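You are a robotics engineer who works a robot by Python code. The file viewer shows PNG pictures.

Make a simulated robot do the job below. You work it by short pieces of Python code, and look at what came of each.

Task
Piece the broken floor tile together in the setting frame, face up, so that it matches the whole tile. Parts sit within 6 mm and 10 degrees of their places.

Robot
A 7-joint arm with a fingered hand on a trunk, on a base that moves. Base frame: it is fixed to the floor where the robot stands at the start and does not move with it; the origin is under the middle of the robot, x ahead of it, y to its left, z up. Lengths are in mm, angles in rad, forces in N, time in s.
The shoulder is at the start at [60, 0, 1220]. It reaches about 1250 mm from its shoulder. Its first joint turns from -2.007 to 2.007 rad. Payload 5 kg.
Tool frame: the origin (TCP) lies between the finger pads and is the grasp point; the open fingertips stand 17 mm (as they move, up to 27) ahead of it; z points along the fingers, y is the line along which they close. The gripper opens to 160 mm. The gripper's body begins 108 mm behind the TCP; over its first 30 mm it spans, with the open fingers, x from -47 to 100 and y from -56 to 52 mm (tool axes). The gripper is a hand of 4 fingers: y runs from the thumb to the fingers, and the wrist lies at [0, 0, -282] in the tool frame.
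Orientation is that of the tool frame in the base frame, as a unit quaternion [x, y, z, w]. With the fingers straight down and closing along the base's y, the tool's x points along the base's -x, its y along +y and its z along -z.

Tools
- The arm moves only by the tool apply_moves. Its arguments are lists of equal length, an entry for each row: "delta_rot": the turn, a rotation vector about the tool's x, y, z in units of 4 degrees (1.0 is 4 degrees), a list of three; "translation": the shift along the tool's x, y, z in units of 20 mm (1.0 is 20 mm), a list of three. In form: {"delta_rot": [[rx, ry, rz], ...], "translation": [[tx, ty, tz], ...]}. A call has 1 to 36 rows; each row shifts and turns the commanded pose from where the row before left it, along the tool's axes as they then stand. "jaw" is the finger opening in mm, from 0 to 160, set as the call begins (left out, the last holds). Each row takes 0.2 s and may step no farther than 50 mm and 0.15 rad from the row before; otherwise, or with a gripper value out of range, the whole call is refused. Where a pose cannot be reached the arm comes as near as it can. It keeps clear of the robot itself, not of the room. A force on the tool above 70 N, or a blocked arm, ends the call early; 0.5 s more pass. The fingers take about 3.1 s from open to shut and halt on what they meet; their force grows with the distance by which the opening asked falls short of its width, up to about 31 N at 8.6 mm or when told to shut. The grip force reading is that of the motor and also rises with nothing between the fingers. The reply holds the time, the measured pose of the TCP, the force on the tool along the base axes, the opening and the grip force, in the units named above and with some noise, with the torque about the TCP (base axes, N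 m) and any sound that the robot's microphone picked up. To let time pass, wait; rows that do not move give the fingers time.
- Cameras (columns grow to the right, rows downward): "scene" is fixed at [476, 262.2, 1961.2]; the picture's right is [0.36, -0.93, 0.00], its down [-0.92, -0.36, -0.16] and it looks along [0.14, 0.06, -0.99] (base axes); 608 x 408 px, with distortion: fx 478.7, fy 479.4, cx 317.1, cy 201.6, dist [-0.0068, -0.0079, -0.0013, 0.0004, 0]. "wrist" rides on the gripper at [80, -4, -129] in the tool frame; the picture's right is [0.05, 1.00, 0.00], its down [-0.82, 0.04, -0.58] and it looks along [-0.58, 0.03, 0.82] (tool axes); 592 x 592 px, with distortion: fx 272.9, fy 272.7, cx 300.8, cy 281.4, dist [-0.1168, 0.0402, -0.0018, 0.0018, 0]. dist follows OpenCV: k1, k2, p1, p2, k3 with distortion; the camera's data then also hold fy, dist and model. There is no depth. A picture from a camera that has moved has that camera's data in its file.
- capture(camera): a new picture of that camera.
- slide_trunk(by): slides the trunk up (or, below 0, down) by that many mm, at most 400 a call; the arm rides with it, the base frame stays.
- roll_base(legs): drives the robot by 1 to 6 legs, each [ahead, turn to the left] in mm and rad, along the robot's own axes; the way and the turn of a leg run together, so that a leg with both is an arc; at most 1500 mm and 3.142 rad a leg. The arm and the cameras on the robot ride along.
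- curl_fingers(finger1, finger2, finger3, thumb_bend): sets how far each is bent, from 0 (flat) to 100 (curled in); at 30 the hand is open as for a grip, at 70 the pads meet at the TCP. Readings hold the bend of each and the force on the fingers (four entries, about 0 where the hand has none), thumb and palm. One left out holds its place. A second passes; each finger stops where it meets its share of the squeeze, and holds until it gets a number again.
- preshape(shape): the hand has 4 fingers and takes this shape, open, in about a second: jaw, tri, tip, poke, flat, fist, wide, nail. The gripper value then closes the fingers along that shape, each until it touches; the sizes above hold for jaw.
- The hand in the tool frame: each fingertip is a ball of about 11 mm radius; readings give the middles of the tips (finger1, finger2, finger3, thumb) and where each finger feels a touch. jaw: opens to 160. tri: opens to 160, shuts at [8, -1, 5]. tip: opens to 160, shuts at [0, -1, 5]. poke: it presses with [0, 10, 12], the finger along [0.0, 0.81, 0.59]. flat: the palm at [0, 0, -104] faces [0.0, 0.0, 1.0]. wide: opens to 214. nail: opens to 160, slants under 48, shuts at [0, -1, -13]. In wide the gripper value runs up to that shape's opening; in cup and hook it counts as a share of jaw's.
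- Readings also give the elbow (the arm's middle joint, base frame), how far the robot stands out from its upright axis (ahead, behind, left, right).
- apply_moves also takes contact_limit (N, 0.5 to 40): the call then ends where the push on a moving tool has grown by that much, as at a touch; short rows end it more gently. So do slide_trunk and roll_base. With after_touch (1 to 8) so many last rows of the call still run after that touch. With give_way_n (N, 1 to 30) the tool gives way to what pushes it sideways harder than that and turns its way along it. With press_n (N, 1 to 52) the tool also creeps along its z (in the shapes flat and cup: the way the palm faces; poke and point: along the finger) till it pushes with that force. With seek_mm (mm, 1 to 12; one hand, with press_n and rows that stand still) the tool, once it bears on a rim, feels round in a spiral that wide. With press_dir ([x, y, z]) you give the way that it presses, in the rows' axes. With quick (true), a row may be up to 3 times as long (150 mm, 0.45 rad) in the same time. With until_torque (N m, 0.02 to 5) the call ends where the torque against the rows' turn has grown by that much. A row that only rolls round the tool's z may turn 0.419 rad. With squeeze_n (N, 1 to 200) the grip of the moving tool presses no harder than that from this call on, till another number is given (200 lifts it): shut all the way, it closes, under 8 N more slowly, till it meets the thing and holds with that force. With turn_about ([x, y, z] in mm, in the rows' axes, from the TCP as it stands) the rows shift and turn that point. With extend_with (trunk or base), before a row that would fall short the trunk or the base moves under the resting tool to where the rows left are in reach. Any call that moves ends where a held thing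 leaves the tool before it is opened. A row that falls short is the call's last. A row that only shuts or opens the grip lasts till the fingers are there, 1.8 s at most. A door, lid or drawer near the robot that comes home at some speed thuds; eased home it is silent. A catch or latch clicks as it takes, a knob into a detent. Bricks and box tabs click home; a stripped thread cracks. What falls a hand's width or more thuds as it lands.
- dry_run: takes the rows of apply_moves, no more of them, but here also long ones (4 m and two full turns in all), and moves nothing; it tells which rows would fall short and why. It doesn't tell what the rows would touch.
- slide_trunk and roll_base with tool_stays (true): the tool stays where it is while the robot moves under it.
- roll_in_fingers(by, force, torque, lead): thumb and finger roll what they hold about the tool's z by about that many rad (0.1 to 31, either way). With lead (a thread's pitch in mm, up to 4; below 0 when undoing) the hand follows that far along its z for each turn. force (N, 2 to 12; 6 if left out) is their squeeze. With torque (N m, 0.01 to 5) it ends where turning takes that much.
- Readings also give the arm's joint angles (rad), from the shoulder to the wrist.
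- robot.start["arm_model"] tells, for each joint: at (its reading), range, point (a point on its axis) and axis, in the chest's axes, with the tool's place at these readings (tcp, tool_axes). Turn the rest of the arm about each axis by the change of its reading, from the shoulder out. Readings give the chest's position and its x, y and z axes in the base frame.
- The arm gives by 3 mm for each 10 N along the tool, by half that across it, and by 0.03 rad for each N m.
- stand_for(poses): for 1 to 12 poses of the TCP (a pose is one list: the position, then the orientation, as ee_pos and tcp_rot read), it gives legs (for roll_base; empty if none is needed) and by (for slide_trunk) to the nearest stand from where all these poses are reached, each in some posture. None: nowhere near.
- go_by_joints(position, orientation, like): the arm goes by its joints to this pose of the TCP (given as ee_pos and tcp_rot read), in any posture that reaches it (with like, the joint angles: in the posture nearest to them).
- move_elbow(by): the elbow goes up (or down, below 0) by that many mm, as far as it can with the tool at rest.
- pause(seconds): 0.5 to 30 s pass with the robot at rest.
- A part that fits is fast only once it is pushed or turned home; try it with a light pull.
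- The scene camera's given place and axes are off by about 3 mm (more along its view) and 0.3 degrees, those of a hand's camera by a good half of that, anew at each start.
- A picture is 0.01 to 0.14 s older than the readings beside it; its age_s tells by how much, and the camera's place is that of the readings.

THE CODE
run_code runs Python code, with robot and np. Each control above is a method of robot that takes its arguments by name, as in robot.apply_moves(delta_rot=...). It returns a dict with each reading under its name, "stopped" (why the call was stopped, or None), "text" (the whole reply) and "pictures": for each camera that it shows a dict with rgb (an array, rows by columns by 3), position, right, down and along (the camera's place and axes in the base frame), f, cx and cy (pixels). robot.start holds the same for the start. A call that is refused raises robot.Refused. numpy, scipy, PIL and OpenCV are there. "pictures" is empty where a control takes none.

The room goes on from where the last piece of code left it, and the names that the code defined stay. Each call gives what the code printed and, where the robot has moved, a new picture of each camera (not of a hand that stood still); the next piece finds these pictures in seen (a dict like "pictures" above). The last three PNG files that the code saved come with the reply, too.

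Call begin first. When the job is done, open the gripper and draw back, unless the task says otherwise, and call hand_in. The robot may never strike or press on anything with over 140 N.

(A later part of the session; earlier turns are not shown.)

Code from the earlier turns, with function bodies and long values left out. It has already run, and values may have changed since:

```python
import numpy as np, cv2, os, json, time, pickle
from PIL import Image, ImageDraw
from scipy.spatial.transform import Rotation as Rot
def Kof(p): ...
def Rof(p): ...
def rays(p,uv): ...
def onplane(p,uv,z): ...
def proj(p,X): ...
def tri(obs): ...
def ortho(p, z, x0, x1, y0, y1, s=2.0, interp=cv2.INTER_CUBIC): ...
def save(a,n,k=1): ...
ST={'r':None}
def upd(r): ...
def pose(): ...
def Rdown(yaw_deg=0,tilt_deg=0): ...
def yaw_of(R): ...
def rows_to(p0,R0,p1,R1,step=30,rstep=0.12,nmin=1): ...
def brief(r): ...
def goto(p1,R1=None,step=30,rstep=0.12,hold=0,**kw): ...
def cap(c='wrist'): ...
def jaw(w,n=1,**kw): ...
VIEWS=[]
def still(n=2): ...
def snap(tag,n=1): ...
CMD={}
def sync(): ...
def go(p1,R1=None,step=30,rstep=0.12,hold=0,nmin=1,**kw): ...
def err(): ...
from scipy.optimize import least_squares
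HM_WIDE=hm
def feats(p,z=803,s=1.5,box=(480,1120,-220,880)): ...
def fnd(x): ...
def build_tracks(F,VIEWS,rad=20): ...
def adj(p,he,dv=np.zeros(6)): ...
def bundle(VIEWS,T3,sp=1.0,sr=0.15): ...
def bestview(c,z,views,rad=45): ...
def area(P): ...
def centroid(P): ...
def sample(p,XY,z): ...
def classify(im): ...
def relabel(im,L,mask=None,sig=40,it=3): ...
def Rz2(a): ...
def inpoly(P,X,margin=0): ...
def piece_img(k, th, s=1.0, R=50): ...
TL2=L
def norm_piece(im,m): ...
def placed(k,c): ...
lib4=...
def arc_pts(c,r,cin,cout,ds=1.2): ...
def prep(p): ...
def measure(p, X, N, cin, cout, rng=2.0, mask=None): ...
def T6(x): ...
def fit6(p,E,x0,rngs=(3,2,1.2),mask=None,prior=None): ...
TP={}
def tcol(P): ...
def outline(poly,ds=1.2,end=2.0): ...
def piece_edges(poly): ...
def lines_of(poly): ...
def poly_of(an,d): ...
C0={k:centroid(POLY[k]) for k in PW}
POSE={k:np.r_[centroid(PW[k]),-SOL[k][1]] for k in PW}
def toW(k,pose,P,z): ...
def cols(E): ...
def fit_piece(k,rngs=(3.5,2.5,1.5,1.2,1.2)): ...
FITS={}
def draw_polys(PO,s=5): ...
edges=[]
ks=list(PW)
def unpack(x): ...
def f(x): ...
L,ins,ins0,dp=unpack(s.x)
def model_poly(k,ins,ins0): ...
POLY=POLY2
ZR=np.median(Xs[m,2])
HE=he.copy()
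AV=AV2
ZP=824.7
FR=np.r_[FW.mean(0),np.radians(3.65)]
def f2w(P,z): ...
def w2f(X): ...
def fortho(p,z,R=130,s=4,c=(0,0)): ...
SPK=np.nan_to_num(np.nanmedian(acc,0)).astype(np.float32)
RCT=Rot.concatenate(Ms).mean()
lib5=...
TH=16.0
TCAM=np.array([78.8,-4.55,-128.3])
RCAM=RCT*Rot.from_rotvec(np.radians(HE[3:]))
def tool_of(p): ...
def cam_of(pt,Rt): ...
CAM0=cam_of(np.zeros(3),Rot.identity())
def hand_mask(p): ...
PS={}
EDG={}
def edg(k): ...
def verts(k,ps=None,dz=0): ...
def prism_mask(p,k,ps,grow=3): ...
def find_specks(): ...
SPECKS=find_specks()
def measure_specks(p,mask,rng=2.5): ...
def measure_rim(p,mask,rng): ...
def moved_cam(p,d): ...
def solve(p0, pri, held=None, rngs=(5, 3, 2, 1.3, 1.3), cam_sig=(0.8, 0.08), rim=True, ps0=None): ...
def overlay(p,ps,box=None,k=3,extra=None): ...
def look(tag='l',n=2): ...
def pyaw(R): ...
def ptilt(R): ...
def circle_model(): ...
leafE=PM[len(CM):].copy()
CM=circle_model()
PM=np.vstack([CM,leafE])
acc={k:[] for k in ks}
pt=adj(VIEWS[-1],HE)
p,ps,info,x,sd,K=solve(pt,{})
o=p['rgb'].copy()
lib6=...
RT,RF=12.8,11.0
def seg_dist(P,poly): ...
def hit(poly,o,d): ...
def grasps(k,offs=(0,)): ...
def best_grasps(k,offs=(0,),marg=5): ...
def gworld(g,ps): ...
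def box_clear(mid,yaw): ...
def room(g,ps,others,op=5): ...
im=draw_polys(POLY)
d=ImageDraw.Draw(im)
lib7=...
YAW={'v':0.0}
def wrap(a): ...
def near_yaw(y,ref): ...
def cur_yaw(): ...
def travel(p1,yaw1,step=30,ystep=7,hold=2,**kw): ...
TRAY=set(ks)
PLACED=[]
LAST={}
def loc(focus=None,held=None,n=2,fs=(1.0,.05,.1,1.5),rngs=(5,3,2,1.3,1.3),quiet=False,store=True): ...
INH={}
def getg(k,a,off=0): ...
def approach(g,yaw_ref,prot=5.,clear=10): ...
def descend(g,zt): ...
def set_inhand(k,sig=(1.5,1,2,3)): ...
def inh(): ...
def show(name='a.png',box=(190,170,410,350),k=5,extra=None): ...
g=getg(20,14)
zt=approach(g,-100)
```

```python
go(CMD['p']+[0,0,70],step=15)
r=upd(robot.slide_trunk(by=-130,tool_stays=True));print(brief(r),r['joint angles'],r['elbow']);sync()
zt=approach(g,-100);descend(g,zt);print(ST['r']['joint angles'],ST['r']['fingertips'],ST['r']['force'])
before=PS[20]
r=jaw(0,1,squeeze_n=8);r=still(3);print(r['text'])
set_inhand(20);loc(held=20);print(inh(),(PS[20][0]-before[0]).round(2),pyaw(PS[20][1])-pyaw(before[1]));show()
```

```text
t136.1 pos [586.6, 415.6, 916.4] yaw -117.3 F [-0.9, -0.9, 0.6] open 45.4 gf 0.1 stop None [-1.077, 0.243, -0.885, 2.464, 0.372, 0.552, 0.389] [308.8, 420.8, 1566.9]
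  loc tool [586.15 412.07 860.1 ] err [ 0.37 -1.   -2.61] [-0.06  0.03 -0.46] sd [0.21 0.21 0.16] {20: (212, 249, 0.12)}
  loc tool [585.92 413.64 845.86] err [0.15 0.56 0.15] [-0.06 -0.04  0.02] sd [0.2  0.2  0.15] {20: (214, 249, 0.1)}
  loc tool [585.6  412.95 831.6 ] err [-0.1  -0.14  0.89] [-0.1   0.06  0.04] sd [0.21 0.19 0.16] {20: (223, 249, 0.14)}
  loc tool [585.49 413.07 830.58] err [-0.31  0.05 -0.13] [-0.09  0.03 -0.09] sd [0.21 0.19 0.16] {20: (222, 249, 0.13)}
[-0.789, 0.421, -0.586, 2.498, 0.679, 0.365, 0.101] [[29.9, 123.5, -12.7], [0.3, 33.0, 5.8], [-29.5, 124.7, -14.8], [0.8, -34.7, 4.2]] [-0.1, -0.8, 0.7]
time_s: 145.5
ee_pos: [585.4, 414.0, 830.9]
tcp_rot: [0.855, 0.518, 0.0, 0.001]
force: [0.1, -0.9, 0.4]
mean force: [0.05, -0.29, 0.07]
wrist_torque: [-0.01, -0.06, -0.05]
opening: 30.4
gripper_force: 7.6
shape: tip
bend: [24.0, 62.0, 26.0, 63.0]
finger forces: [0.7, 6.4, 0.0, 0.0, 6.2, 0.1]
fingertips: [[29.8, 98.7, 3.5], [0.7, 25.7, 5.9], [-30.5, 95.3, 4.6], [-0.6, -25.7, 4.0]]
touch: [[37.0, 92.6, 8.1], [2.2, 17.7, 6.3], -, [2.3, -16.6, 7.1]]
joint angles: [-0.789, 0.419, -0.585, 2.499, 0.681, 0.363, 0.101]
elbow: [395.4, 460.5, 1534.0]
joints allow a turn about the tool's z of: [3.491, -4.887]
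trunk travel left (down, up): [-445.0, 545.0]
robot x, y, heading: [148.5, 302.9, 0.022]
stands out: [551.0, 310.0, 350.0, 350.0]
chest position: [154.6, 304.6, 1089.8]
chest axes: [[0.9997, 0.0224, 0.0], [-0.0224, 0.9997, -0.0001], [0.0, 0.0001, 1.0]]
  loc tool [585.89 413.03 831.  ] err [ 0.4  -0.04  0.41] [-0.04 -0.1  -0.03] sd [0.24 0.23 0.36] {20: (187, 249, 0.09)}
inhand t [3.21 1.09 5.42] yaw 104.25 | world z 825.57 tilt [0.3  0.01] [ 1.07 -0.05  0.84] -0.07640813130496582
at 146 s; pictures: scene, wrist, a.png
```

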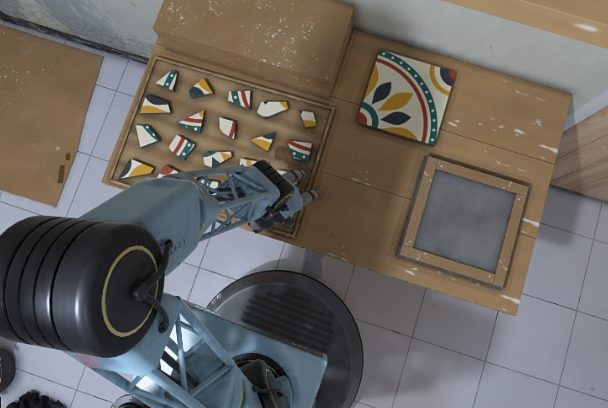

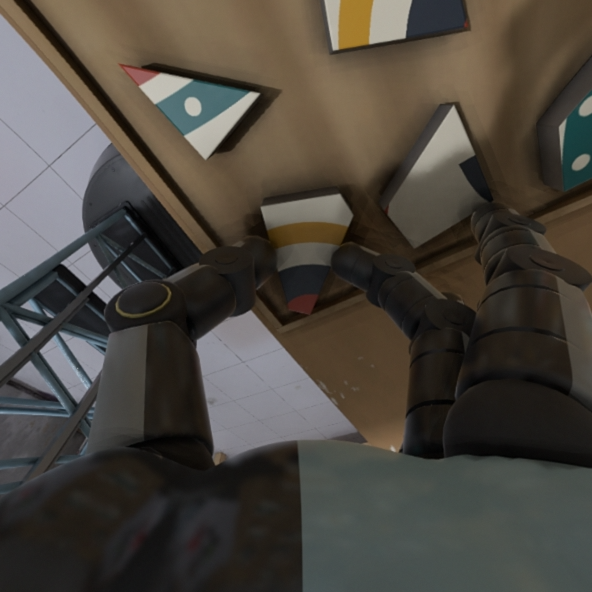

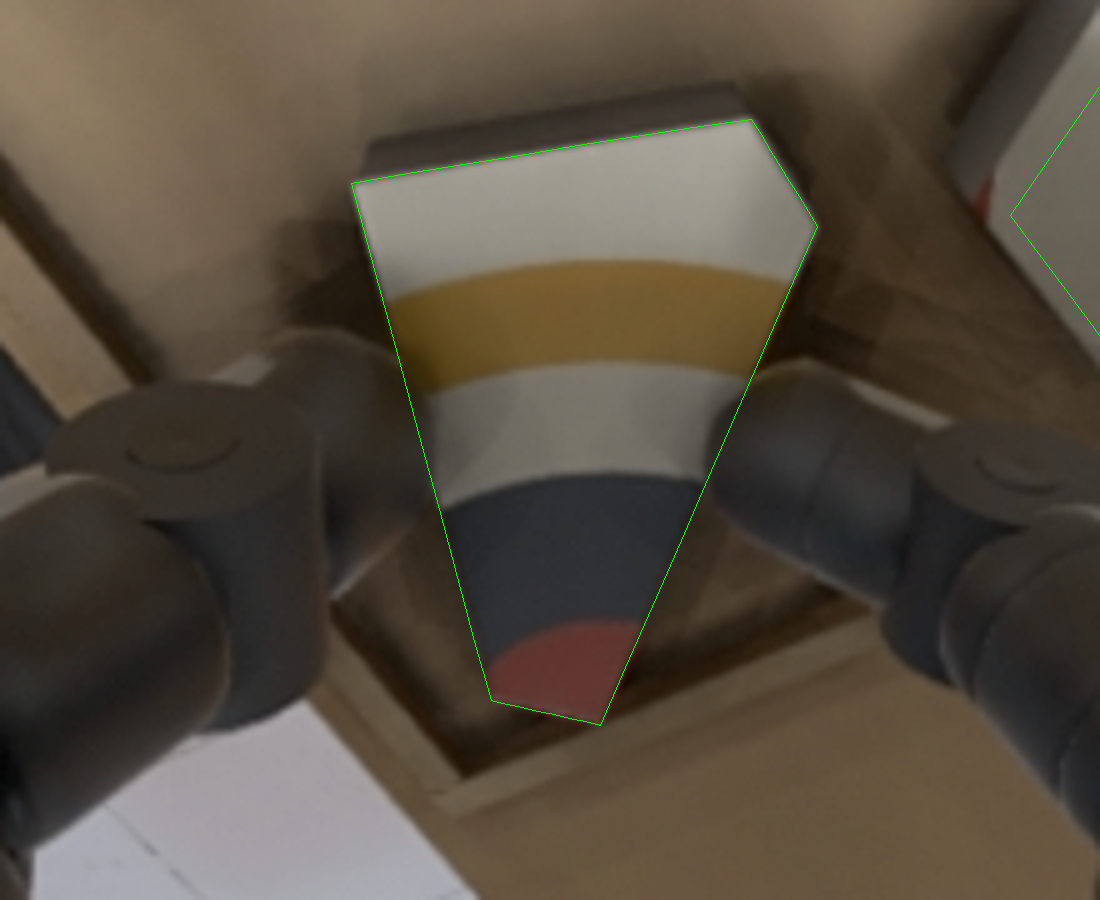

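```python
r=jaw(26,4);print(r['opening'],r['gripper_force'],r['bend'],r['finger forces'],r['fingertips'])
r=still(5);print(r['opening'],r['gripper_force'],r['bend'],r['finger forces'],r['fingertips'])
loc(15,held=20,fs=(4,.05,.1,6),rngs=(9,7,5,3,2,1.3,1.3));print(inh());show('a.png',(100,50,592,400),3)
```

```text
30.4 7.7 [27.0, 62.0, 26.0, 63.0] [0.3, 6.6, 0.0, 0.1, 6.5, 0.0] [[30.4, 93.9, 4.0], [0.7, 25.7, 5.9], [-30.5, 95.3, 4.6], [-0.6, -25.7, 4.0]]
30.4 7.9 [27.0, 62.0, 26.0, 63.0] [0.3, 6.6, 0.0, 0.0, 6.4, 0.0] [[30.4, 93.9, 4.0], [0.7, 25.7, 5.9], [-30.5, 95.3, 4.6], [-0.6, -25.7, 4.0]]
  loc tool [585.92 413.08 830.77] err [ 0.03  0.04 -0.22] [0.03 0.1  0.03] sd [0.24 0.22 0.23] {20: (183, 249, 0.1), 15: (133, 159, 0.07)}
inhand t [3.26 1.08 5.22] yaw 104.30 | world z 825.54 tilt [ 0.35 -0.12]
at 148 s; pictures: scene, wrist, a.png
```

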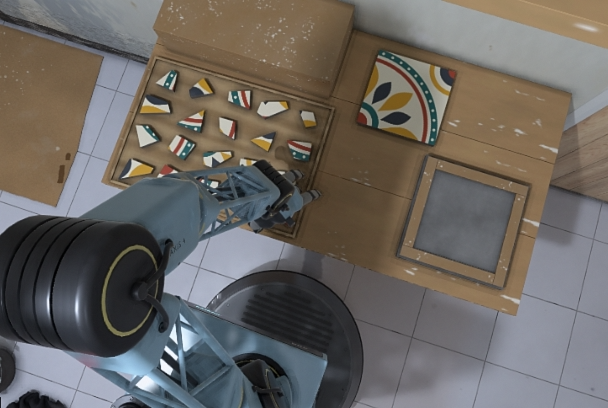

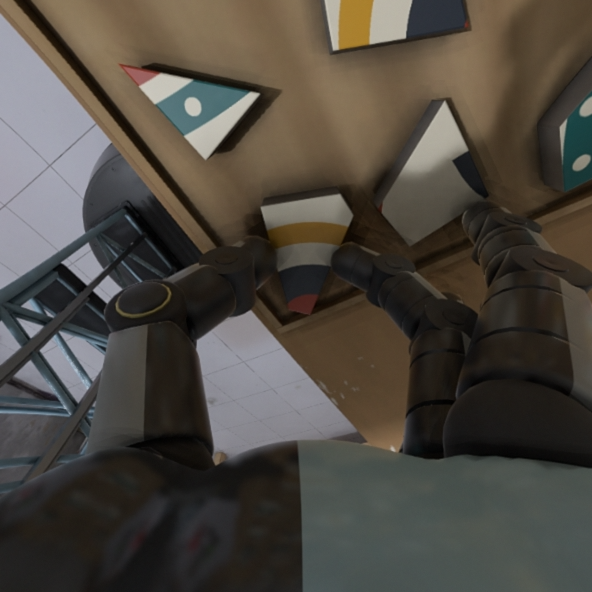

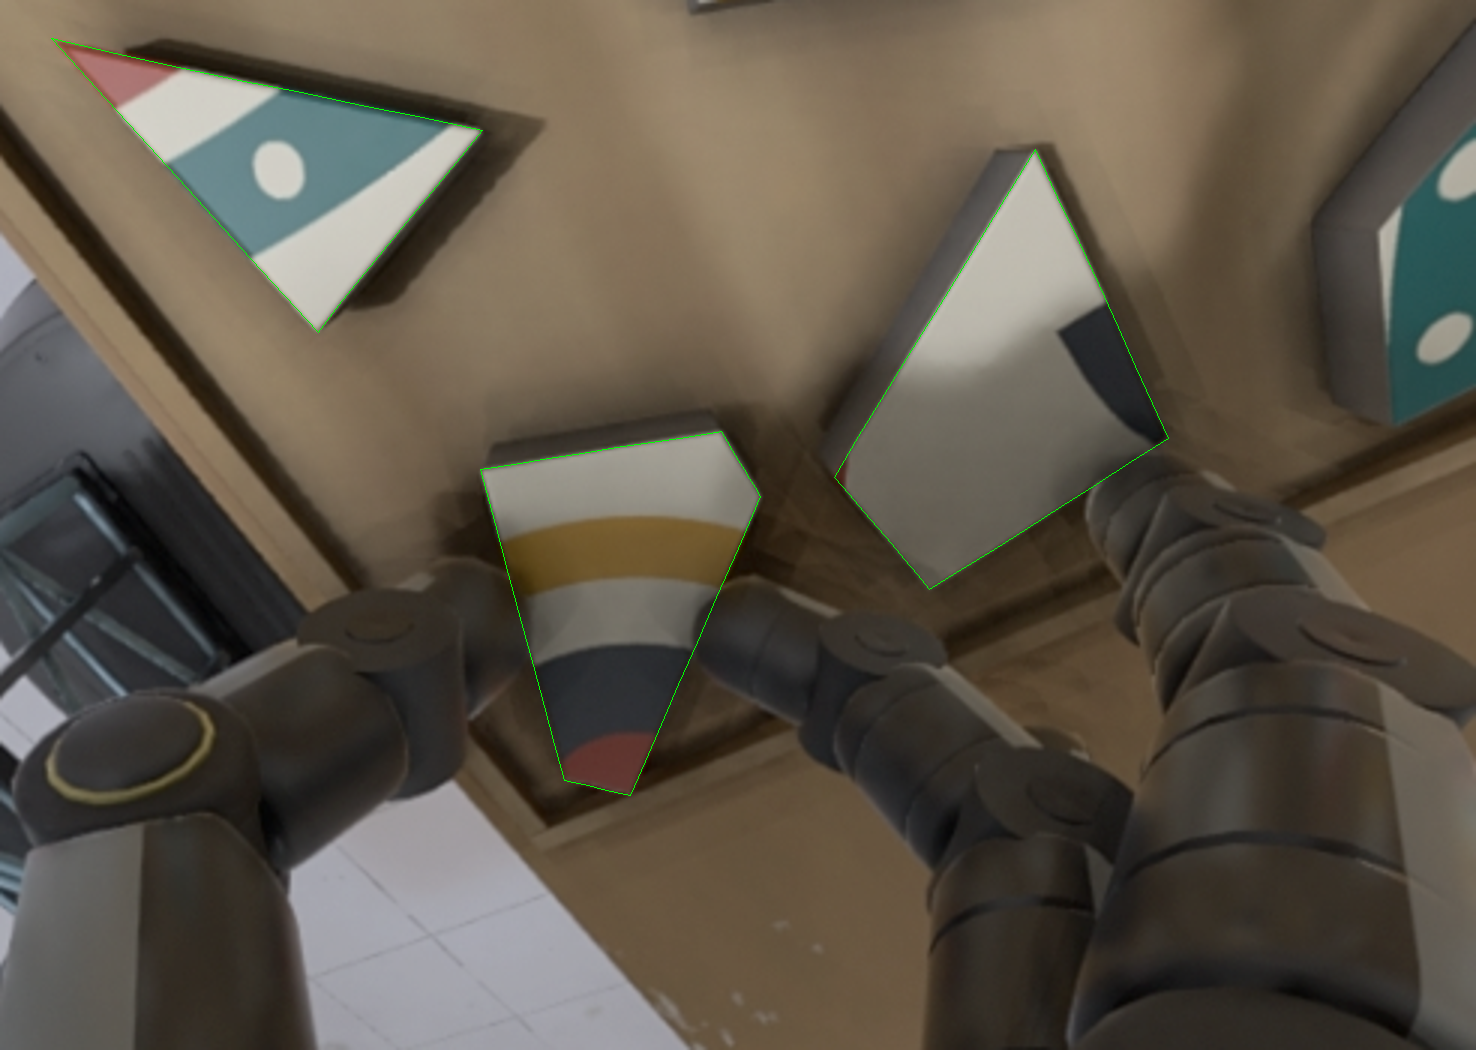

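```python
def hs(r): return 'open %.1f gf %.1f bend %s ff %s tips %s'%(r['opening'],r['gripper_force'],r['bend'],r['finger forces'],r['fingertips'])
r=upd(robot.curl_fingers(finger1=0,finger3=0));print(r['text'])
r=still(5);print(hs(r))
loc(15,held=20);print(inh(),PS[15][0],POSE[15]);show('a.png',(100,50,592,400),3)
```

```text
time_s: 148.6
ee_pos: [585.4, 414.1, 830.8]
tcp_rot: [0.855, 0.518, 0.0, 0.0]
force: [0.4, 0.2, 0.1]
mean force: [-0.02, -0.31, -0.12]
wrist_torque: [0.01, 0.0, 0.0]
opening: 123.1
gripper_force: 6.5
shape: fingers
bend: [16.0, 62.0, 15.0, 63.0]
finger forces: [0.0, 6.7, 0.0, 0.0, 6.4, 0.0]
fingertips: [[29.9, 107.5, -3.2], [0.7, 25.7, 5.9], [-30.1, 108.2, -3.7], [-0.6, -25.7, 4.0]]
touch: [-, [2.3, 17.9, 6.9], -, [1.9, -17.5, 7.2]]
joint angles: [-0.789, 0.421, -0.586, 2.498, 0.681, 0.365, 0.101]
elbow: [396.2, 460.2, 1531.3]
trunk travel left (down, up): [-445.0, 545.0]
robot x, y, heading: [148.5, 302.9, 0.022]
stands out: [560.0, 310.0, 350.0, 350.0]
chest position: [154.6, 304.6, 1089.8]
chest axes: [[0.9997, 0.0224, -0.0001], [-0.0224, 0.9997, -0.0001], [0.0, 0.0001, 1.0]]
open 124.8 gf 6.7 bend [15.0, 62.0, 13.0, 63.0] ff [0.0, 6.6, 0.1, 0.0, 6.4, 0.1] tips [[30.2, 110.1, -4.0], [0.7, 25.7, 5.9], [-30.1, 110.6, -5.2], [-0.6, -25.7, 4.0]]
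  loc tool [585.9  413.11 830.76] err [-0.02  0.04 -0.01] [0.   0.01 0.03] sd [0.24 0.22 0.22] {20: (187, 249, 0.1), 15: (159, 159, 0.06)}
inhand t [3.29 1.1  5.17] yaw 104.30 | world z 825.59 tilt [ 0.3  -0.14] [661.81700178 422.57272708 824.70718192] [668.06000345 415.92489483  -2.53205158]
at 150 s; pictures: scene, wrist, a.png
```

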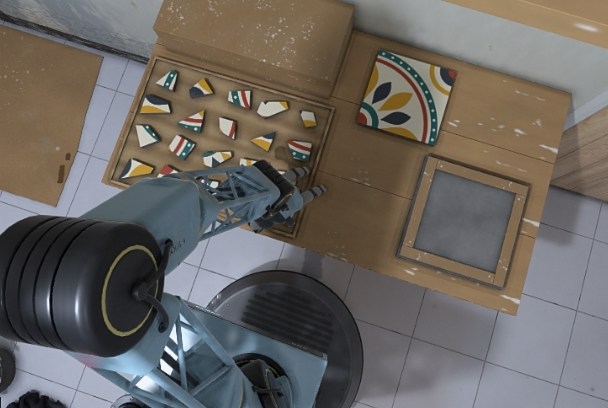

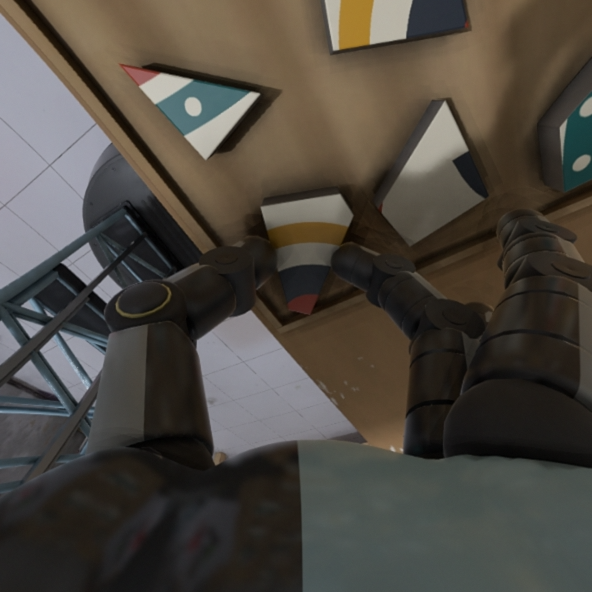

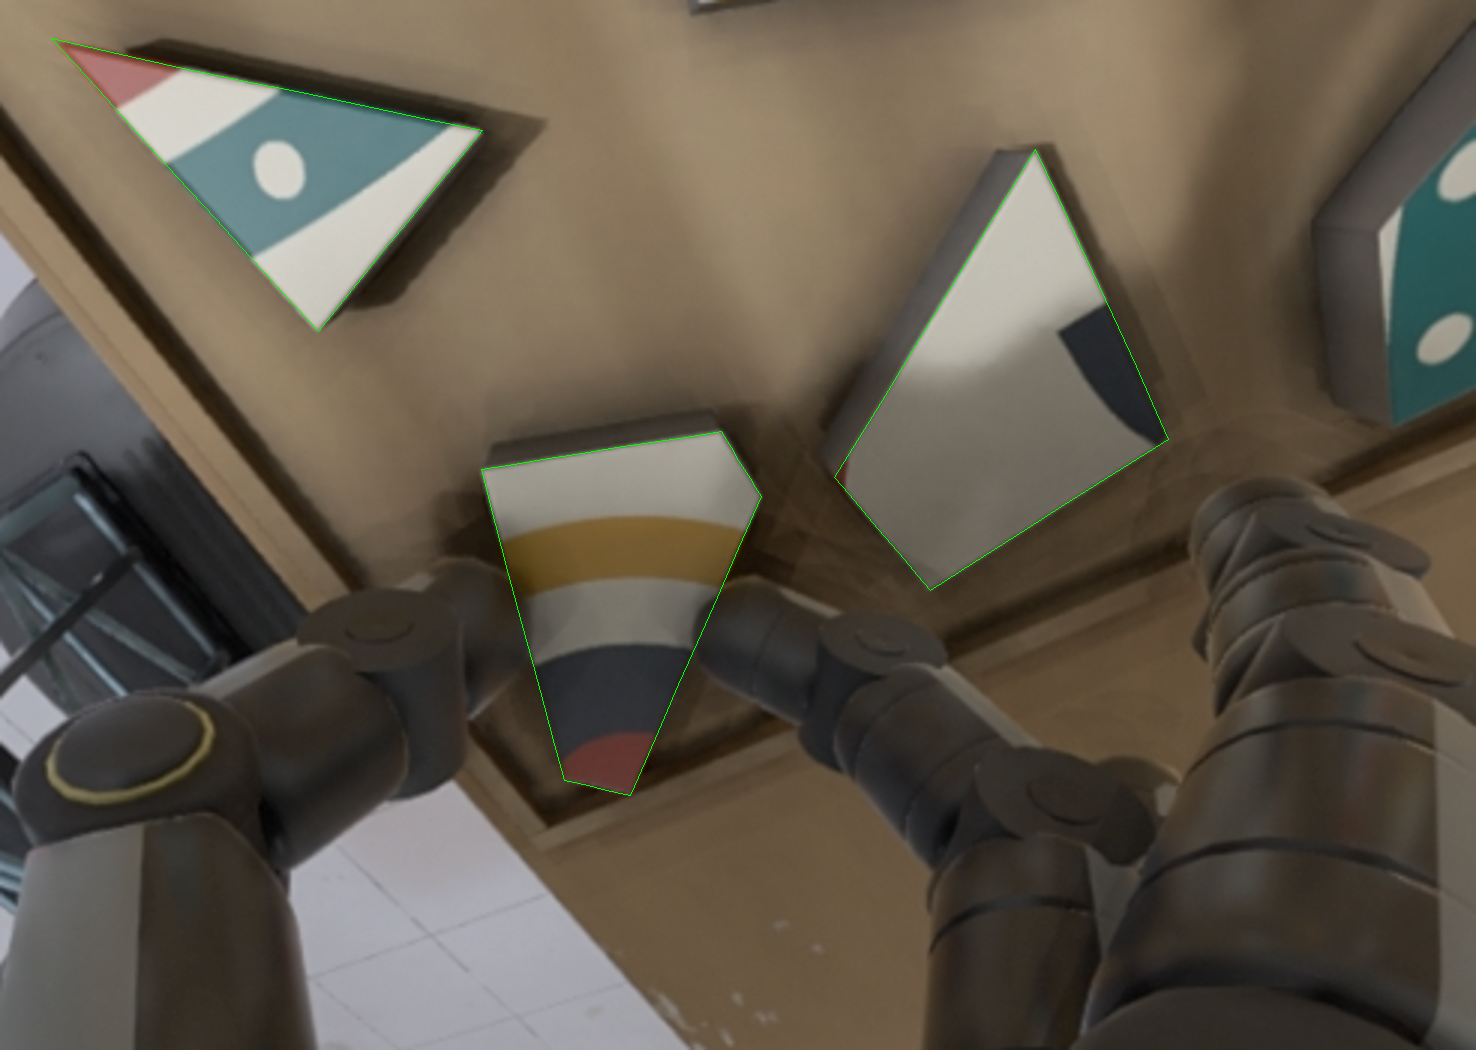

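```python
r=upd(robot.curl_fingers(finger1=0,finger3=0));print(hs(r))
r=upd(robot.pause(seconds=2));print(hs(r))
r=go(CMD['p']+[0,0,25],step=5,hold=3);print(hs(r),r.get('mean force'),r['stopped'])
loc(held=20);print(inh())
r=upd(robot.pause(seconds=5));print(hs(r),r.get('mean force'));loc(held=20);print(inh());show()
```

```text
open 133.2 gf 5.9 bend [8.0, 62.0, 6.0, 63.0] ff [0.1, 6.7, 0.0, 0.0, 6.4, 0.1] tips [[29.6, 118.3, -10.5], [0.7, 25.7, 5.9], [-29.3, 119.4, -11.0], [-0.6, -25.7, 4.0]]
open 133.2 gf 6.6 bend [8.0, 62.0, 6.0, 63.0] ff [0.1, 6.8, 0.0, 0.1, 6.4, 0.0] tips [[29.6, 118.3, -10.5], [0.7, 25.7, 5.9], [-30.4, 120.2, -12.5], [-0.6, -25.7, 4.0]]
open 133.2 gf 6.9 bend [8.0, 62.0, 6.0, 63.0] ff [0.0, 6.4, 0.1, 0.0, 6.2, 0.0] tips [[29.6, 118.3, -10.5], [0.7, 25.7, 5.9], [-30.4, 120.2, -12.5], [-0.6, -25.7, 4.0]] [0.16, -0.29, -0.89] None
  loc tool [585.84 413.48 855.02] err [-0.05  0.37 -0.74] [ 0.    0.02 -0.03] sd [0.21 0.21 0.17] {20: (187, 249, 0.13)}
inhand t [3.17 1.16 5.68] yaw 104.15 | world z 849.34 tilt [0.44 0.31]
open 133.2 gf 6.3 bend [8.0, 62.0, 6.0, 63.0] ff [0.0, 6.4, 0.1, 0.0, 6.1, 0.0] tips [[29.6, 118.3, -10.5], [0.7, 25.7, 5.9], [-30.4, 120.2, -12.5], [-0.6, -25.7, 4.0]] [0.0, 0.11, -0.81]
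  loc tool [585.85 413.53 854.9 ] err [ 0.01  0.05 -0.12] [-0.01 -0.    0.03] sd [0.21 0.21 0.17] {20: (192, 249, 0.13)}
inhand t [3.1  1.17 5.81] yaw 104.10 | world z 849.08 tilt [0.38 0.45]
at 159 s; pictures: scene, wrist, a.png
```

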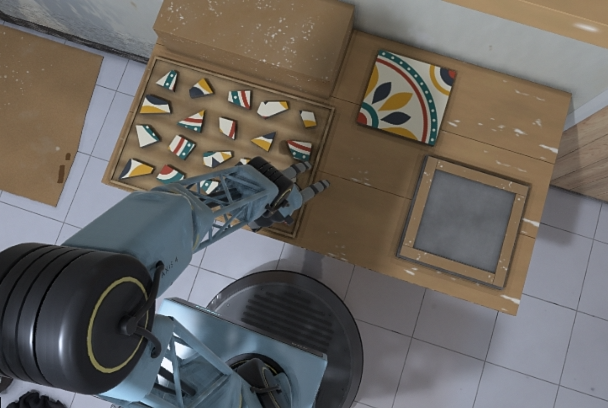

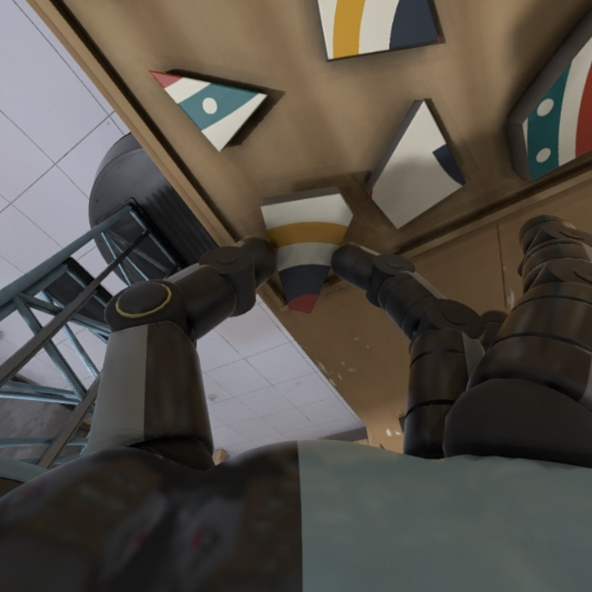

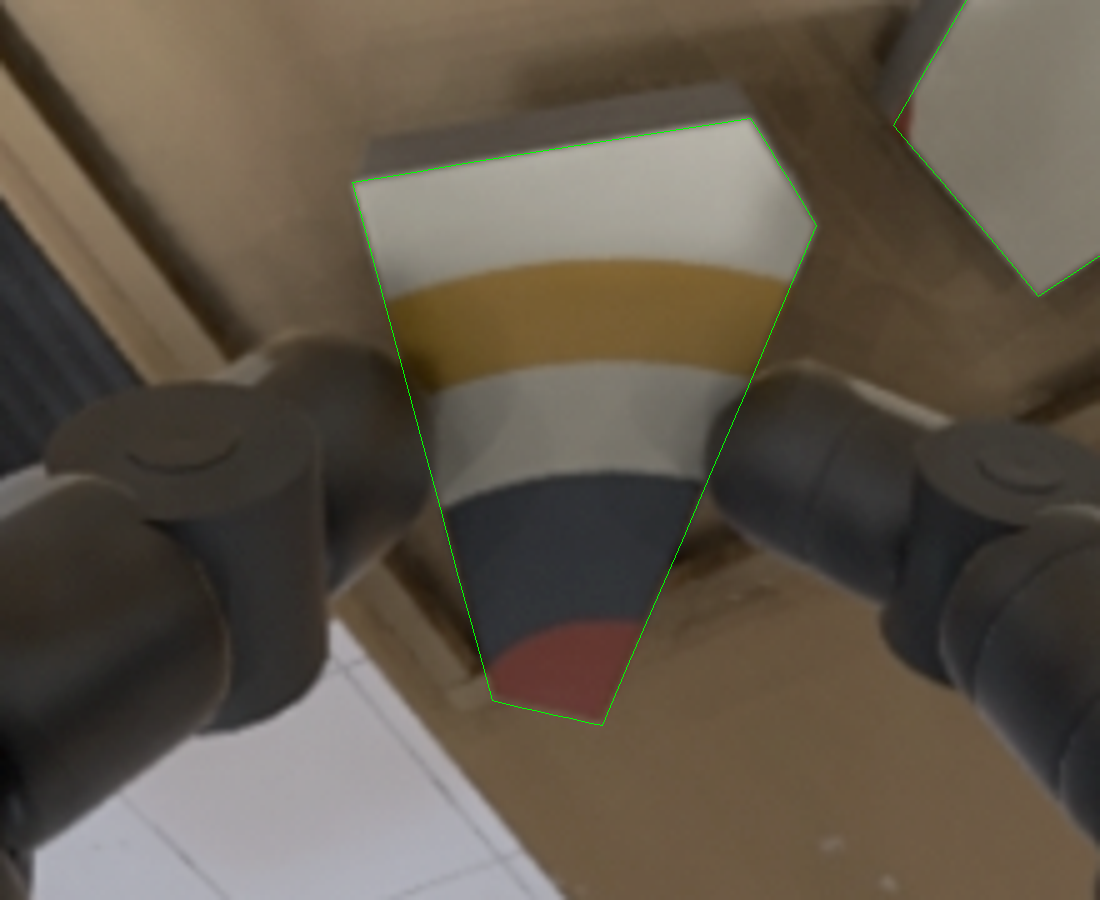

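```python
E=CM;X0=np.c_[E[:,:2],np.zeros(len(E))];N0=np.c_[E[:,2:4],np.zeros(len(E))];cin,cout=cols(E)
rA=np.hypot(E[:,0]+100,E[:,1]-100);rB=np.hypot(E[:,0]-100,E[:,1]+100)
for gam in (1,1.5,2.2):
    p=dict(AV[6]);p['f32']=(160*(p['rgb']/160.)**gam).astype(np.float32)
    x,rms,a,b=fit6(p,CM,TP[6]);R_,t_=T6(x)
    c1,c2=160*(cin/200)**gam,160*(cout/200)**gam
    q,n,w=measure(p,X0@R_.T+t_,N0@R_.T,c1,c2,1.5);u=proj(p,X0@R_.T+t_);off=((q-u)*n).sum(1)
    print(gam,[round(float(off[(abs(rA-r0)<1e-6)&(w>0)].mean()),2) for r0 in (26,38,54,166,176,184.1,200)],[round(float(off[(abs(rB-r0)<1e-6)&(w>0)].mean()),2) for r0 in (40,54,66)])
p=LAST['p'];k=20;X0,N0,cin,cout,b=edg(k);t,R=PS[k];E=piece_edges(POLY[k])
q,n,w=measure(p,R.apply(X0)+t,R.apply(N0),cin,cout,1.3,hand_mask(p));off=((q-proj(p,R.apply(X0)+t))*n).sum(1)-b
for key in sorted(set(map(tuple,E[:,4:6]))):
    m=(E[:,4]==key[0])&(E[:,5]==key[1])&(w>0)
    if m.any(): print(key,m.sum(),off[m].mean().round(2),off[m].std().round(2),w[m].mean().round(2))
```

```text
1 [-0.06, 0.1, -0.11, 0.11, -0.1, 0.12, -0.09] [-0.14, 0.05, 0.04]
1.5 [0.01, -0.04, -0.0, 0.0, 0.02, 0.01, 0.02] [-0.01, -0.06, 0.16]
code32:9: RuntimeWarning: Mean of empty slice.
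  print(gam,[round(float(off[(abs(rA-r0)<1e-6)&(w>0)].mean()),2) for r0 in (26,38,54,166,176,184.1,200)],[round(float(off[(abs(rB-r0)<1e-6)&(w>0)].mean()),2) for r0 in (40,54,66)])
numpy/_core/_methods.py:144: RuntimeWarning: invalid value encountered in scalar divide
  ret = ret.dtype.type(ret / rcount)
2.2 [0.2, -0.06, 0.25, 0.02, 0.26, 0.0, 0.23] [nan, -0.2, 0.21]
(np.float64(0.0), np.float64(-5.0)) 31 0.05 0.07 1.0
(np.float64(0.0), np.float64(-4.0)) 9 0.06 0.16 1.0
(np.float64(0.0), np.float64(-3.0)) 3 -0.01 0.05 1.0
(np.float64(0.0), np.float64(-1.0)) 9 -0.06 0.1 0.97
(np.float64(0.0), np.float64(3.0)) 25 -0.23 0.09 0.67
(np.float64(2.0), np.float64(-3.0)) 12 -0.21 0.08 0.39
(np.float64(2.0), np.float64(-2.0)) 10 -0.99 0.1 0.38
(np.float64(2.0), np.float64(-1.0)) 1 -0.43 0.0 0.53
(np.float64(2.0), np.float64(4.0)) 16 0.34 0.14 0.37
(np.float64(3.0), np.float64(-3.0)) 4 -0.32 0.11 0.5
(np.float64(3.0), np.float64(-1.0)) 1 -0.43 0.0 0.18
(np.float64(3.0), np.float64(0.0)) 34 -0.0 0.08 0.91
(np.float64(4.0), np.float64(-3.0)) 13 -0.35 0.31 0.36
(np.float64(4.0), np.float64(-1.0)) 15 -0.35 0.22 0.41
(np.float64(4.0), np.float64(0.0)) 23 -0.04 0.1 1.0
at 159 s; pictures: none, as the robot has not moved
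```

```python
GAM=1.45
def prep(p):
    if p.get('gam')!=GAM: p['f32']=(160*(p['rgb']/160.)**GAM).astype(np.float32);p['gam']=GAM
    return p['f32']
src=lib4[lib4.index('def measure'):].replace("im=prep(p);","im=prep(p);bright=cin.sum(1)>300;cin=160*(cin/190.)**GAM;cout=160*(cout/190.)**GAM;").replace("    bright=cin.sum(1)>300\n","").replace("y1>6","y1>3.5").replace(">0.975",">0.955").replace(">0.3*np",">0.17*np").replace("y1/40","y1/35")
exec(src)
def edg(k):
    if k not in EDG:
        E=piece_edges(POLY[k]);cin,cout=cols(E)
        EDG[k]=(np.c_[E[:,:2]-C0[k],np.zeros(len(E))],np.c_[E[:,2:4],np.zeros(len(E))],cin,cout,np.zeros(len(E)))
    return EDG[k]
EDG.clear()
POLY_OLD=dict(POLY);C0_OLD=dict(C0)
for k in ks:
    FITS[k]=fit_piece(k,(2,1.5,1.2,1.2));an,d=lines_of(POLY[k]);P=FITS[k][0];N=np.c_[np.cos(an),np.sin(an)]
    print(k,round(FITS[k][2],3),FITS[k][1].mean(0)[3].round(2),[(round(float(P[i]@N[i]-d[i]),2),round(float(P[(i+1)%len(P)]@N[i]-d[i]),2)) for i in range(len(P))],FITS[k][3])
for e in edges:
    P=FITS[e['k']][0];i=e['i'];e['a'],e['b'],e['n']=P[i],P[(i+1)%len(P)],FITS[e['k']][3][i]
def f(x):
    L,ins,ins0,dp=unpack(x);r=[]
    for e in edges:
        p_=dp[ks.index(e['k'])];c=C0[e['k']];an,d=L[e['l']];N=np.array([np.cos(an),np.sin(an)])
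        for v in(e['a'],e['b']): r.append((e['s']*(((v-c)@Rz2(p_[2]).T+c+p_[:2])@N-d)+(ins0 if e['l']<4 else ins))*np.sqrt((e['n']+3)/100))
    wt=np.array([[.03,.03,1] if k in(10,20,12,3,19,15,17,14) else [.3,.3,10] for k in ks])
    return np.r_[r,(dp*wt).ravel()]
s=least_squares(f,np.r_[L[4:].ravel(),.6,.6,np.zeros(60)],loss='soft_l1',f_scale=.1)
L,ins,ins0,dp=unpack(s.x);print('inset',ins,ins0,'rms',s.fun[:2*len(edges)].std(),np.abs(s.fun[:2*len(edges)]).max());print(np.c_[ks,dp[:,:2],np.degrees(dp[:,2])].round(2))
```

```text
1 0.101 824.7 [(0.29, 0.23), (0.14, -0.07), (-0.1, -0.08), (-0.24, -0.42)] [98, 75, 27, 108]
2 0.1 824.71 [(0.12, 0.16), (-0.51, -0.09), (-0.2, -0.31), (-0.02, 0.35)] [36, 117, 108, 93]
3 0.109 824.66 [(0.03, 0.09), (0.08, 0.15), (-0.16, -0.21), (-0.23, -0.19)] [153, 130, 119, 66]
4 0.092 824.69 [(0.0, 0.06), (0.09, -0.15), (-0.14, -0.07), (-0.1, -0.14), (-0.05, -0.04)] [67, 216, 65, 183, 105]
5 0.078 824.7 [(0.01, -0.15), (-0.21, -0.34), (0.11, -0.38), (0.23, 0.01)] [60, 69, 67, 87]
6 0.114 824.59 [(0.03, 0.0), (0.03, 0.07), (-0.16, 0.1), (0.04, 0.01)] [171, 54, 138, 101]
7 0.133 824.63 [(-0.25, -0.22), (0.27, 0.22), (-0.16, -0.03)] [150, 131, 191]
8 0.115 824.64 [(-0.13, -0.16), (-0.05, -0.07), (-0.08, -0.06), (-0.04, 0.01)] [92, 116, 116, 98]
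9 0.096 824.71 [(0.0, 0.07), (-0.24, -0.2), (0.14, -0.06)] [195, 182, 199]
10 0.131 824.61 [(0.01, 0.12), (-0.06, -0.1), (0.16, -0.18), (-0.01, 0.12)] [64, 104, 164, 96]
11 0.123 824.74 [(-0.07, -0.07), (0.09, 0.07), (0.09, -0.01), (-0.19, -0.23)] [108, 93, 50, 135]
12 0.153 824.25 [(0.09, -0.11), (-0.19, -0.31), (-0.06, 0.06), (0.1, 0.04)] [119, 91, 126, 112]
13 0.11 824.72 [(0.15, 0.28), (0.13, 0.17), (-0.13, -0.06), (-0.36, -0.25), (0.12, -0.04)] [52, 146, 20, 175, 60]
14 0.12 824.8 [(-0.65, -0.14), (-0.9, -0.33), (-0.03, 0.78), (0.23, 0.59)] [183, 166, 212, 74]
15 0.112 824.63 [(0.15, 0.06), (0.18, -0.06), (-0.24, -0.45), (0.12, -0.15)] [88, 140, 146, 164]
16 0.175 824.69 [(0.07, 0.13), (0.26, 0.2), (-0.22, -0.13), (-0.09, -0.46)] [108, 2, 90, 82]
17 0.127 824.54 [(0.13, 0.38), (-0.14, 0.08), (-0.39, -0.35), (-0.21, -0.05)] [150, 77, 108, 81]
18 0.12 824.61 [(-0.28, -0.25), (-0.12, -0.13), (-0.09, -0.06), (-0.09, 0.02)] [72, 65, 12, 102]
19 0.129 824.59 [(-0.01, 0.09), (-0.18, -0.18), (-0.07, -0.2)] [60, 58, 68]
20 0.109 824.96 [(-0.11, -0.38), (-0.13, -0.29), (-0.03, -0.02), (-0.01, -0.03), (0.07, 0.09)] [93, 18, 95, 18, 62]
inset 0.6971638980999864 0.5836627260044531 rms 0.0593929184415871 0.30374864273390106
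[[ 1.    0.03 -0.28 -0.14]
 [ 2.   -0.05  0.14  0.28]
 [ 3.   -0.12 -0.18  0.  ]
 [ 4.   -0.02  0.02  0.02]
 [ 5.    0.03 -0.23 -0.41]
 [ 6.    0.03 -0.07  0.01]
 [ 7.   -0.08 -0.24  0.06]
 [ 8.    0.06 -0.04  0.01]
 [ 9.   -0.14  0.07 -0.07]
 [10.   -0.02  0.01  0.02]
 [11.    0.11 -0.12 -0.01]
 [12.    0.03 -0.16 -0.11]
 [13.    0.05  0.21 -0.02]
 [14.   -0.14 -0.63  0.69]
 [15.   -0.2  -0.05 -0.25]
 [16.    0.15  0.01 -0.04]
 [17.   -0.07  0.28  0.11]
 [18.    0.15 -0.02  0.06]
 [19.    0.09  0.02 -0.06]
 [20.   -0.04 -0.13 -0.06]]
at 159 s; pictures: none, as the robot has not moved
```

```python
POLY={k:model_poly(k,ins,ins0) for k in ks};EDG.clear()
pickle.dump((POLY,PS,C0,PM,TL2,HE,FR,SPK),open('model.pkl','wb'))
loc(held=20);print(inh())
lib8=r'''
ZF=824.9
def target(k,d=(0,0,0),h=0.):
    # d: shift in frame axes (a,b) and turn in deg; h: height of the shard's underside over the floor
    return f2w(C0[k]+np.array(d[:2]),ZF+TH+h)[0],Rot.from_euler('z',FR[2]+np.radians(d[2]))
def inframe(k,ps=None):
    t,R=ps or PS[k];return np.r_[w2f(t)-C0[k],wrap(pyaw(R)-np.degrees(FR[2]))]
def held_ps():
    t,R=INH['ps'];v=t-TCAM;t=t+v/v[2]*INH.get('bias',0.)
    return t,R
def held_world():
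    t,R=held_ps();return CMD['p']+CMD['R'].apply(t),CMD['R']*R
def tool_for(ps):
    t,R=held_ps();Rt=ps[1]*R.inv();return ps[0]-Rt.apply(t),Rt
def hstate(k):
    ps=held_world();return 'held %d: d %s h %.2f tilt %s inhand %s'%(k,inframe(k,ps).round(2),ps[0][2]-ZF-TH,ptilt(ps[1]).round(2),held_ps()[0].round(2))
def servo(k,d,h,tol=.2,it=4,step=4,first=True,**kw):
    for i in range(it):
        ps=held_world();e=inframe(k,ps)-np.array(d);eh=ps[0][2]-ZF-TH-h
        if not(first and i==0) and np.abs(e[:2]).max()<tol and abs(e[2])<tol*1.5 and abs(eh)<.45: break
        pt,Rt=tool_for(target(k,d,h));r=go(pt,Rt,step=step,hold=2,**kw)
        loc(held=k,quiet=True);print('  ',hstate(k),'F',r.get('mean force',r['force']),r['stopped'] or '')
        if r['stopped']: break
    return r if 'r' in dir() else ST['r']
def carry(k,d,h=32,yaw_ref=-110):
    go([CMD['p'][0],CMD['p'][1],930],step=14)
    pt,Rt=tool_for(target(k,d,h));yw=near_yaw(yaw_of(Rt),yaw_ref)
    travel([pt[0],pt[1],930],yw,step=26,ystep=6)
    loc(held=k,quiet=True,rngs=(7,5,3,2,1.3,1.3));print('  ',hstate(k),ST['r']['joint angles'])
    servo(k,d,h,it=1,step=14)
def tverts(k,d=(0,0,0),h=0): return verts(k,target(k,d,h))
'''
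open('lib8.py','w').write(lib8);exec(lib8)
INH['bias']=6.5-INH['ps'][0][2];print('bias',INH['bias'])
TRAY.discard(20);d=(-.6,.6,0)
carry(20,d);servo(20,d,9);print(hs(ST['r']));show(box=(150,130,450,380),k=4)
```

```text
loc tool [585.84 413.53 854.92] err [-0.01  0.    0.02] [ 0.    0.01 -0.  ] sd [0.21 0.21 0.17] {20: (192, 247, 0.09)}
inhand t [3.05 1.14 5.85] yaw 104.07 | world z 849.06 tilt [0.33 0.55]
bias 0.6478391531684773
   held 20: d [-0.59  1.6   0.29] h 81.83 tilt [-0.26  0.37] inhand [2.94 1.29 6.74] [0.157, 0.684, -0.593, 1.663, 0.454, 0.935, -1.208]
   held 20: d [-1.22  1.66  0.15] h 32.24 tilt [ 0.15 -0.01] inhand [3.16 1.27 6.34] F [-0.17, -0.24, -1.36] 
   held 20: d [ 0.85  0.   -0.2 ] h 9.60 tilt [0.85 0.33] inhand [3.18 1.19 6.31] F [-0.06, -0.48, -0.94] 
   held 20: d [-0.74 -0.25 -0.23] h 8.03 tilt [0.2  0.05] inhand [3.16 1.22 6.4 ] F [1.01, -0.12, -1.38] 
   held 20: d [-0.33  1.4  -0.28] h 9.19 tilt [ 0.21 -0.03] inhand [3.23 1.19 6.25] F [0.22, -0.29, -1.07] 
   held 20: d [-1.27  0.28  0.24] h 9.39 tilt [-0.17 -0.23] inhand [3.26 1.19 6.2 ] F [0.18, -0.18, -0.71] 
open 133.1 gf 5.7 bend [8.0, 62.0, 6.0, 63.0] ff [0.1, 6.1, 0.0, 0.0, 5.8, 0.0] tips [[29.6, 118.3, -10.5], [0.7, 25.7, 5.9], [-30.5, 120.9, -13.2], [-0.6, -25.7, 4.0]]
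at 173 s; pictures: scene, wrist, a.png
```

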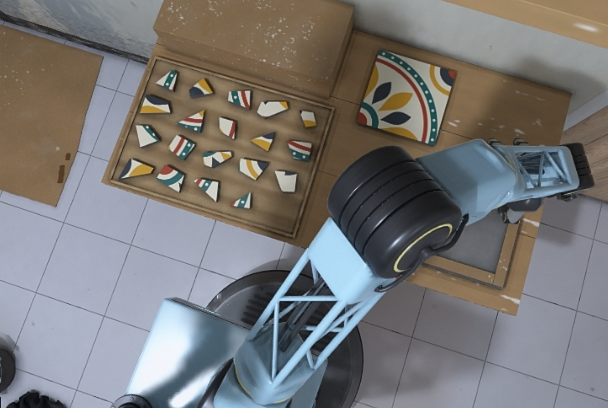

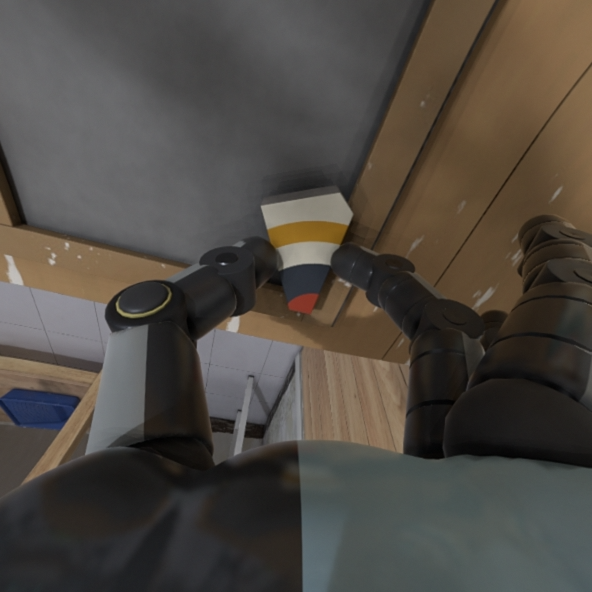

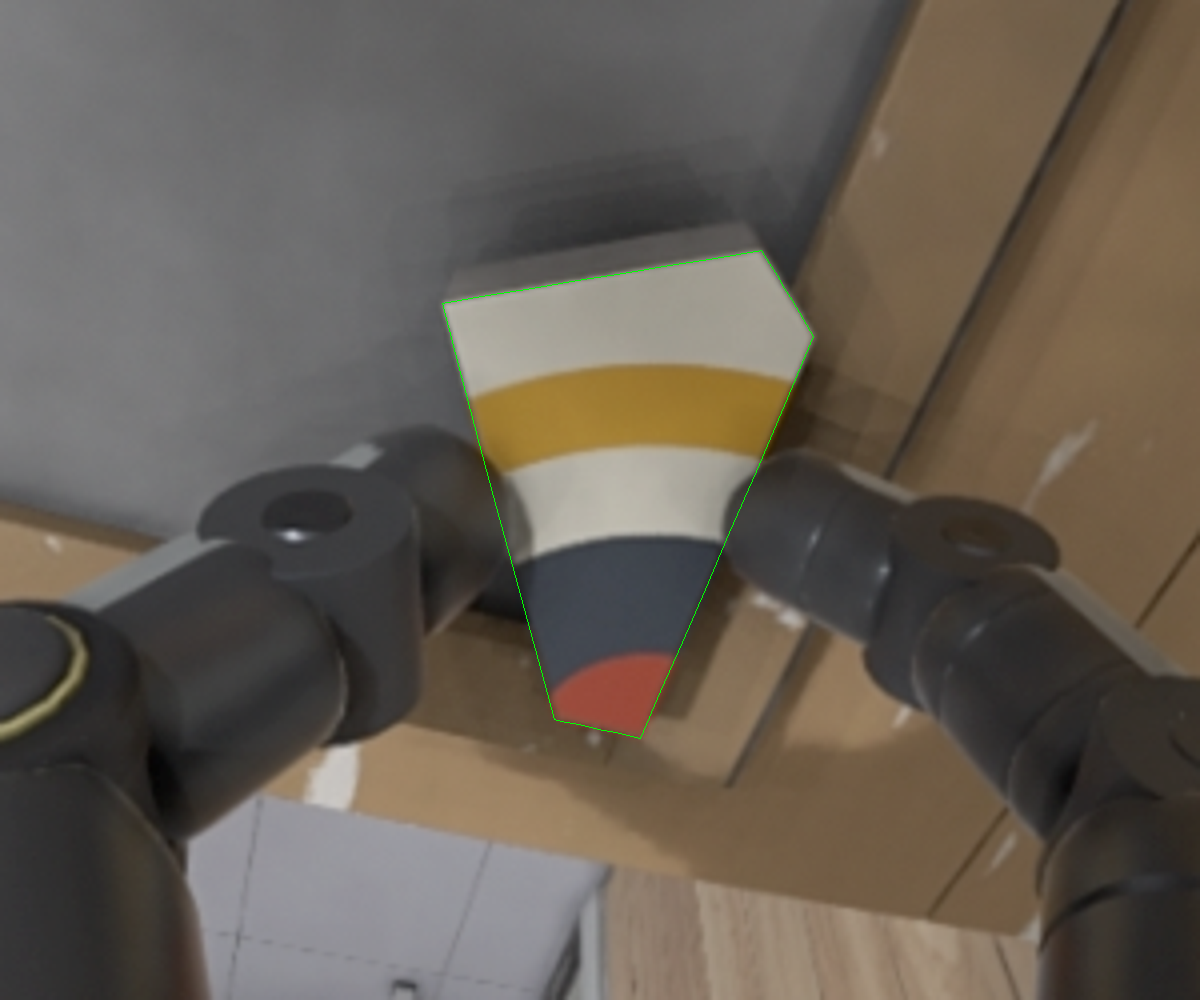

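```python
def rep(tag):
    loc(held=20,quiet=True);i=LAST['info'];print(tag,'tool',CMD['p'].round(2),'rot',np.degrees((CMD['R']*Rdown(-68).inv()).as_rotvec()).round(2),'ee',ST['r']['ee_pos'],'dx',LAST['x'][:3].round(2),np.degrees(LAST['x'][3:6]).round(2),LAST['sd'][:3].round(2),i.get('spk'),i.get('rim'),inframe(20,held_world()).round(2))
rep('a');rep('b');upd(robot.pause(seconds=1));rep('c');still(3);rep('d')
for dx in ([0,0,3],[.5,0,0],[.5,0,0],[.5,0,0],[-.5,0,0],[-.5,0,0],[0,.5,0],[0,.5,0],[0,-.5,0],[0,-.5,0],[0,0,-.5],[0,0,-.5]):
    go(CMD['p']+dx,hold=2);rep(str(dx))
```

```text
a tool [810.4  -62.6  856.42] rot [ 1.01 -1.16 -3.76] ee [809.0, -61.9, 856.0] dx [-0.5  -0.39 -0.75] [ 0.01 -0.02 -0.02] [0.24 0.22 0.16] (8, 8, 0.06) (57, 60, 0.3) [-1.28  0.28  0.23]
b tool [810.41 -62.59 856.42] rot [ 1.01 -1.16 -3.75] ee [809.0, -61.9, 856.0] dx [-0.48 -0.38 -0.75] [ 0.01 -0.02 -0.02] [0.24 0.22 0.16] (8, 8, 0.06) (56, 61, 0.29) [-1.26  0.29  0.26]
c tool [810.51 -62.43 856.39] rot [ 1.02 -1.16 -3.74] ee [809.0, -61.9, 856.0] dx [-0.42 -0.25 -0.77] [ 0.02 -0.03 -0.01] [0.24 0.21 0.16] (8, 8, 0.07) (56, 62, 0.29) [-1.17  0.44  0.25]
d tool [810.5  -62.41 856.39] rot [ 1.02 -1.16 -3.74] ee [809.0, -61.9, 856.0] dx [-0.43 -0.23 -0.78] [ 0.02 -0.02 -0.01] [0.24 0.21 0.16] (8, 8, 0.06) (58, 61, 0.27) [-1.17  0.46  0.27]
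[0, 0, 3] tool [810.64 -62.37 859.53] rot [ 0.92 -1.2  -3.76] ee [809.9, -62.1, 860.7] dx [-0.15  0.65  0.51] [ 0.04 -0.02 -0.02] [0.24 0.22 0.16] (8, 8, 0.06) (58, 62, 0.28) [-0.97  0.36  0.16]
[0.5, 0, 0] tool [811.7  -63.01 858.96] rot [ 0.99 -1.17 -3.76] ee [810.4, -62.2, 859.3] dx [-0.42  0.16 -0.85] [ 0.05 -0.05 -0.04] [0.24 0.22 0.16] (8, 8, 0.09) (58, 62, 0.24) [-0.01 -0.25  0.16]
[0.5, 0, 0] tool [811.44 -62.81 859.02] rot [ 0.99 -1.15 -3.75] ee [810.5, -62.1, 859.2] dx [-0.76  0.34 -0.68] [ 0.05 -0.03 -0.04] [0.24 0.22 0.16] (8, 8, 0.07) (57, 62, 0.24) [-0.26 -0.03  0.15]
[0.5, 0, 0] tool [811.76 -63.96 858.63] rot [ 1.   -1.22 -3.76] ee [811.3, -63.7, 858.5] dx [ 0.24 -0.01  0.1 ] [ 0.01 -0.03  0.01] [0.24 0.22 0.16] (8, 8, 0.04) (58, 62, 0.25) [ 0.03 -1.25  0.15]
[-0.5, 0, 0] tool [811.93 -63.95 859.26] rot [ 0.99 -1.22 -3.75] ee [810.8, -64.5, 859.2] dx [0.19 0.   0.22] [ 0.01 -0.03  0.02] [0.24 0.22 0.16] (8, 8, 0.05) (58, 63, 0.24) [ 0.23 -1.28  0.25]
[-0.5, 0, 0] tool [811.72 -63.04 858.8 ] rot [ 1.02 -1.23 -3.75] ee [812.1, -62.8, 857.9] dx [0.05 0.06 0.99] [-0.01  0.01  0.04] [0.24 0.22 0.16] (8, 8, 0.05) (56, 61, 0.25) [ 0.11 -0.42  0.25]
[0, 0.5, 0] tool [811.64 -63.1  858.82] rot [ 1.03 -1.23 -3.75] ee [812.0, -62.9, 857.9] dx [0.08 0.07 0.93] [-0.01  0.01  0.05] [0.24 0.22 0.16] (8, 8, 0.05) (57, 60, 0.25) [ 0.03 -0.48  0.24]
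[0, 0.5, 0] tool [811.5  -62.18 858.72] rot [ 0.98 -1.27 -3.74] ee [811.0, -62.5, 858.4] dx [-1.27  0.3  -0.76] [ 0.03  0.   -0.  ] [0.24 0.22 0.16] (8, 8, 0.07) (54, 60, 0.26) [-0.11  0.55  0.23]
[0, -0.5, 0] tool [811.53 -62.24 858.97] rot [ 0.98 -1.26 -3.74] ee [811.0, -62.6, 858.4] dx [-1.21  0.34 -0.51] [ 0.03  0.01 -0.  ] [0.24 0.22 0.16] (8, 8, 0.07) (57, 61, 0.22) [-0.08  0.5   0.25]
[0, -0.5, 0] tool [811.4  -63.03 858.41] rot [ 0.97 -1.26 -3.75] ee [811.8, -61.4, 856.8] dx [-1.34 -0.02 -0.58] [ 0.02  0.   -0.02] [0.24 0.22 0.16] (8, 8, 0.06) (57, 62, 0.29) [-0.27 -0.27  0.25]
[0, 0, -0.5] tool [811.45 -62.86 858.31] rot [ 1.01 -1.21 -3.74] ee [811.7, -61.6, 856.8] dx [ 1.4  -0.95  0.2 ] [-0.   -0.08 -0.09] [0.24 0.22 0.16] (8, 8, 0.06) (57, 63, 0.25) [-0.21 -0.12  0.25]
[0, 0, -0.5] tool [811.47 -62.87 858.31] rot [ 1.01 -1.21 -3.74] ee [811.7, -61.6, 856.8] dx [ 1.42 -0.95  0.19] [-0.01 -0.07 -0.08] [0.24 0.22 0.16] (8, 8, 0.06) (57, 63, 0.24) [-0.2  -0.14  0.23]
at 183 s; pictures: scene, wrist
```

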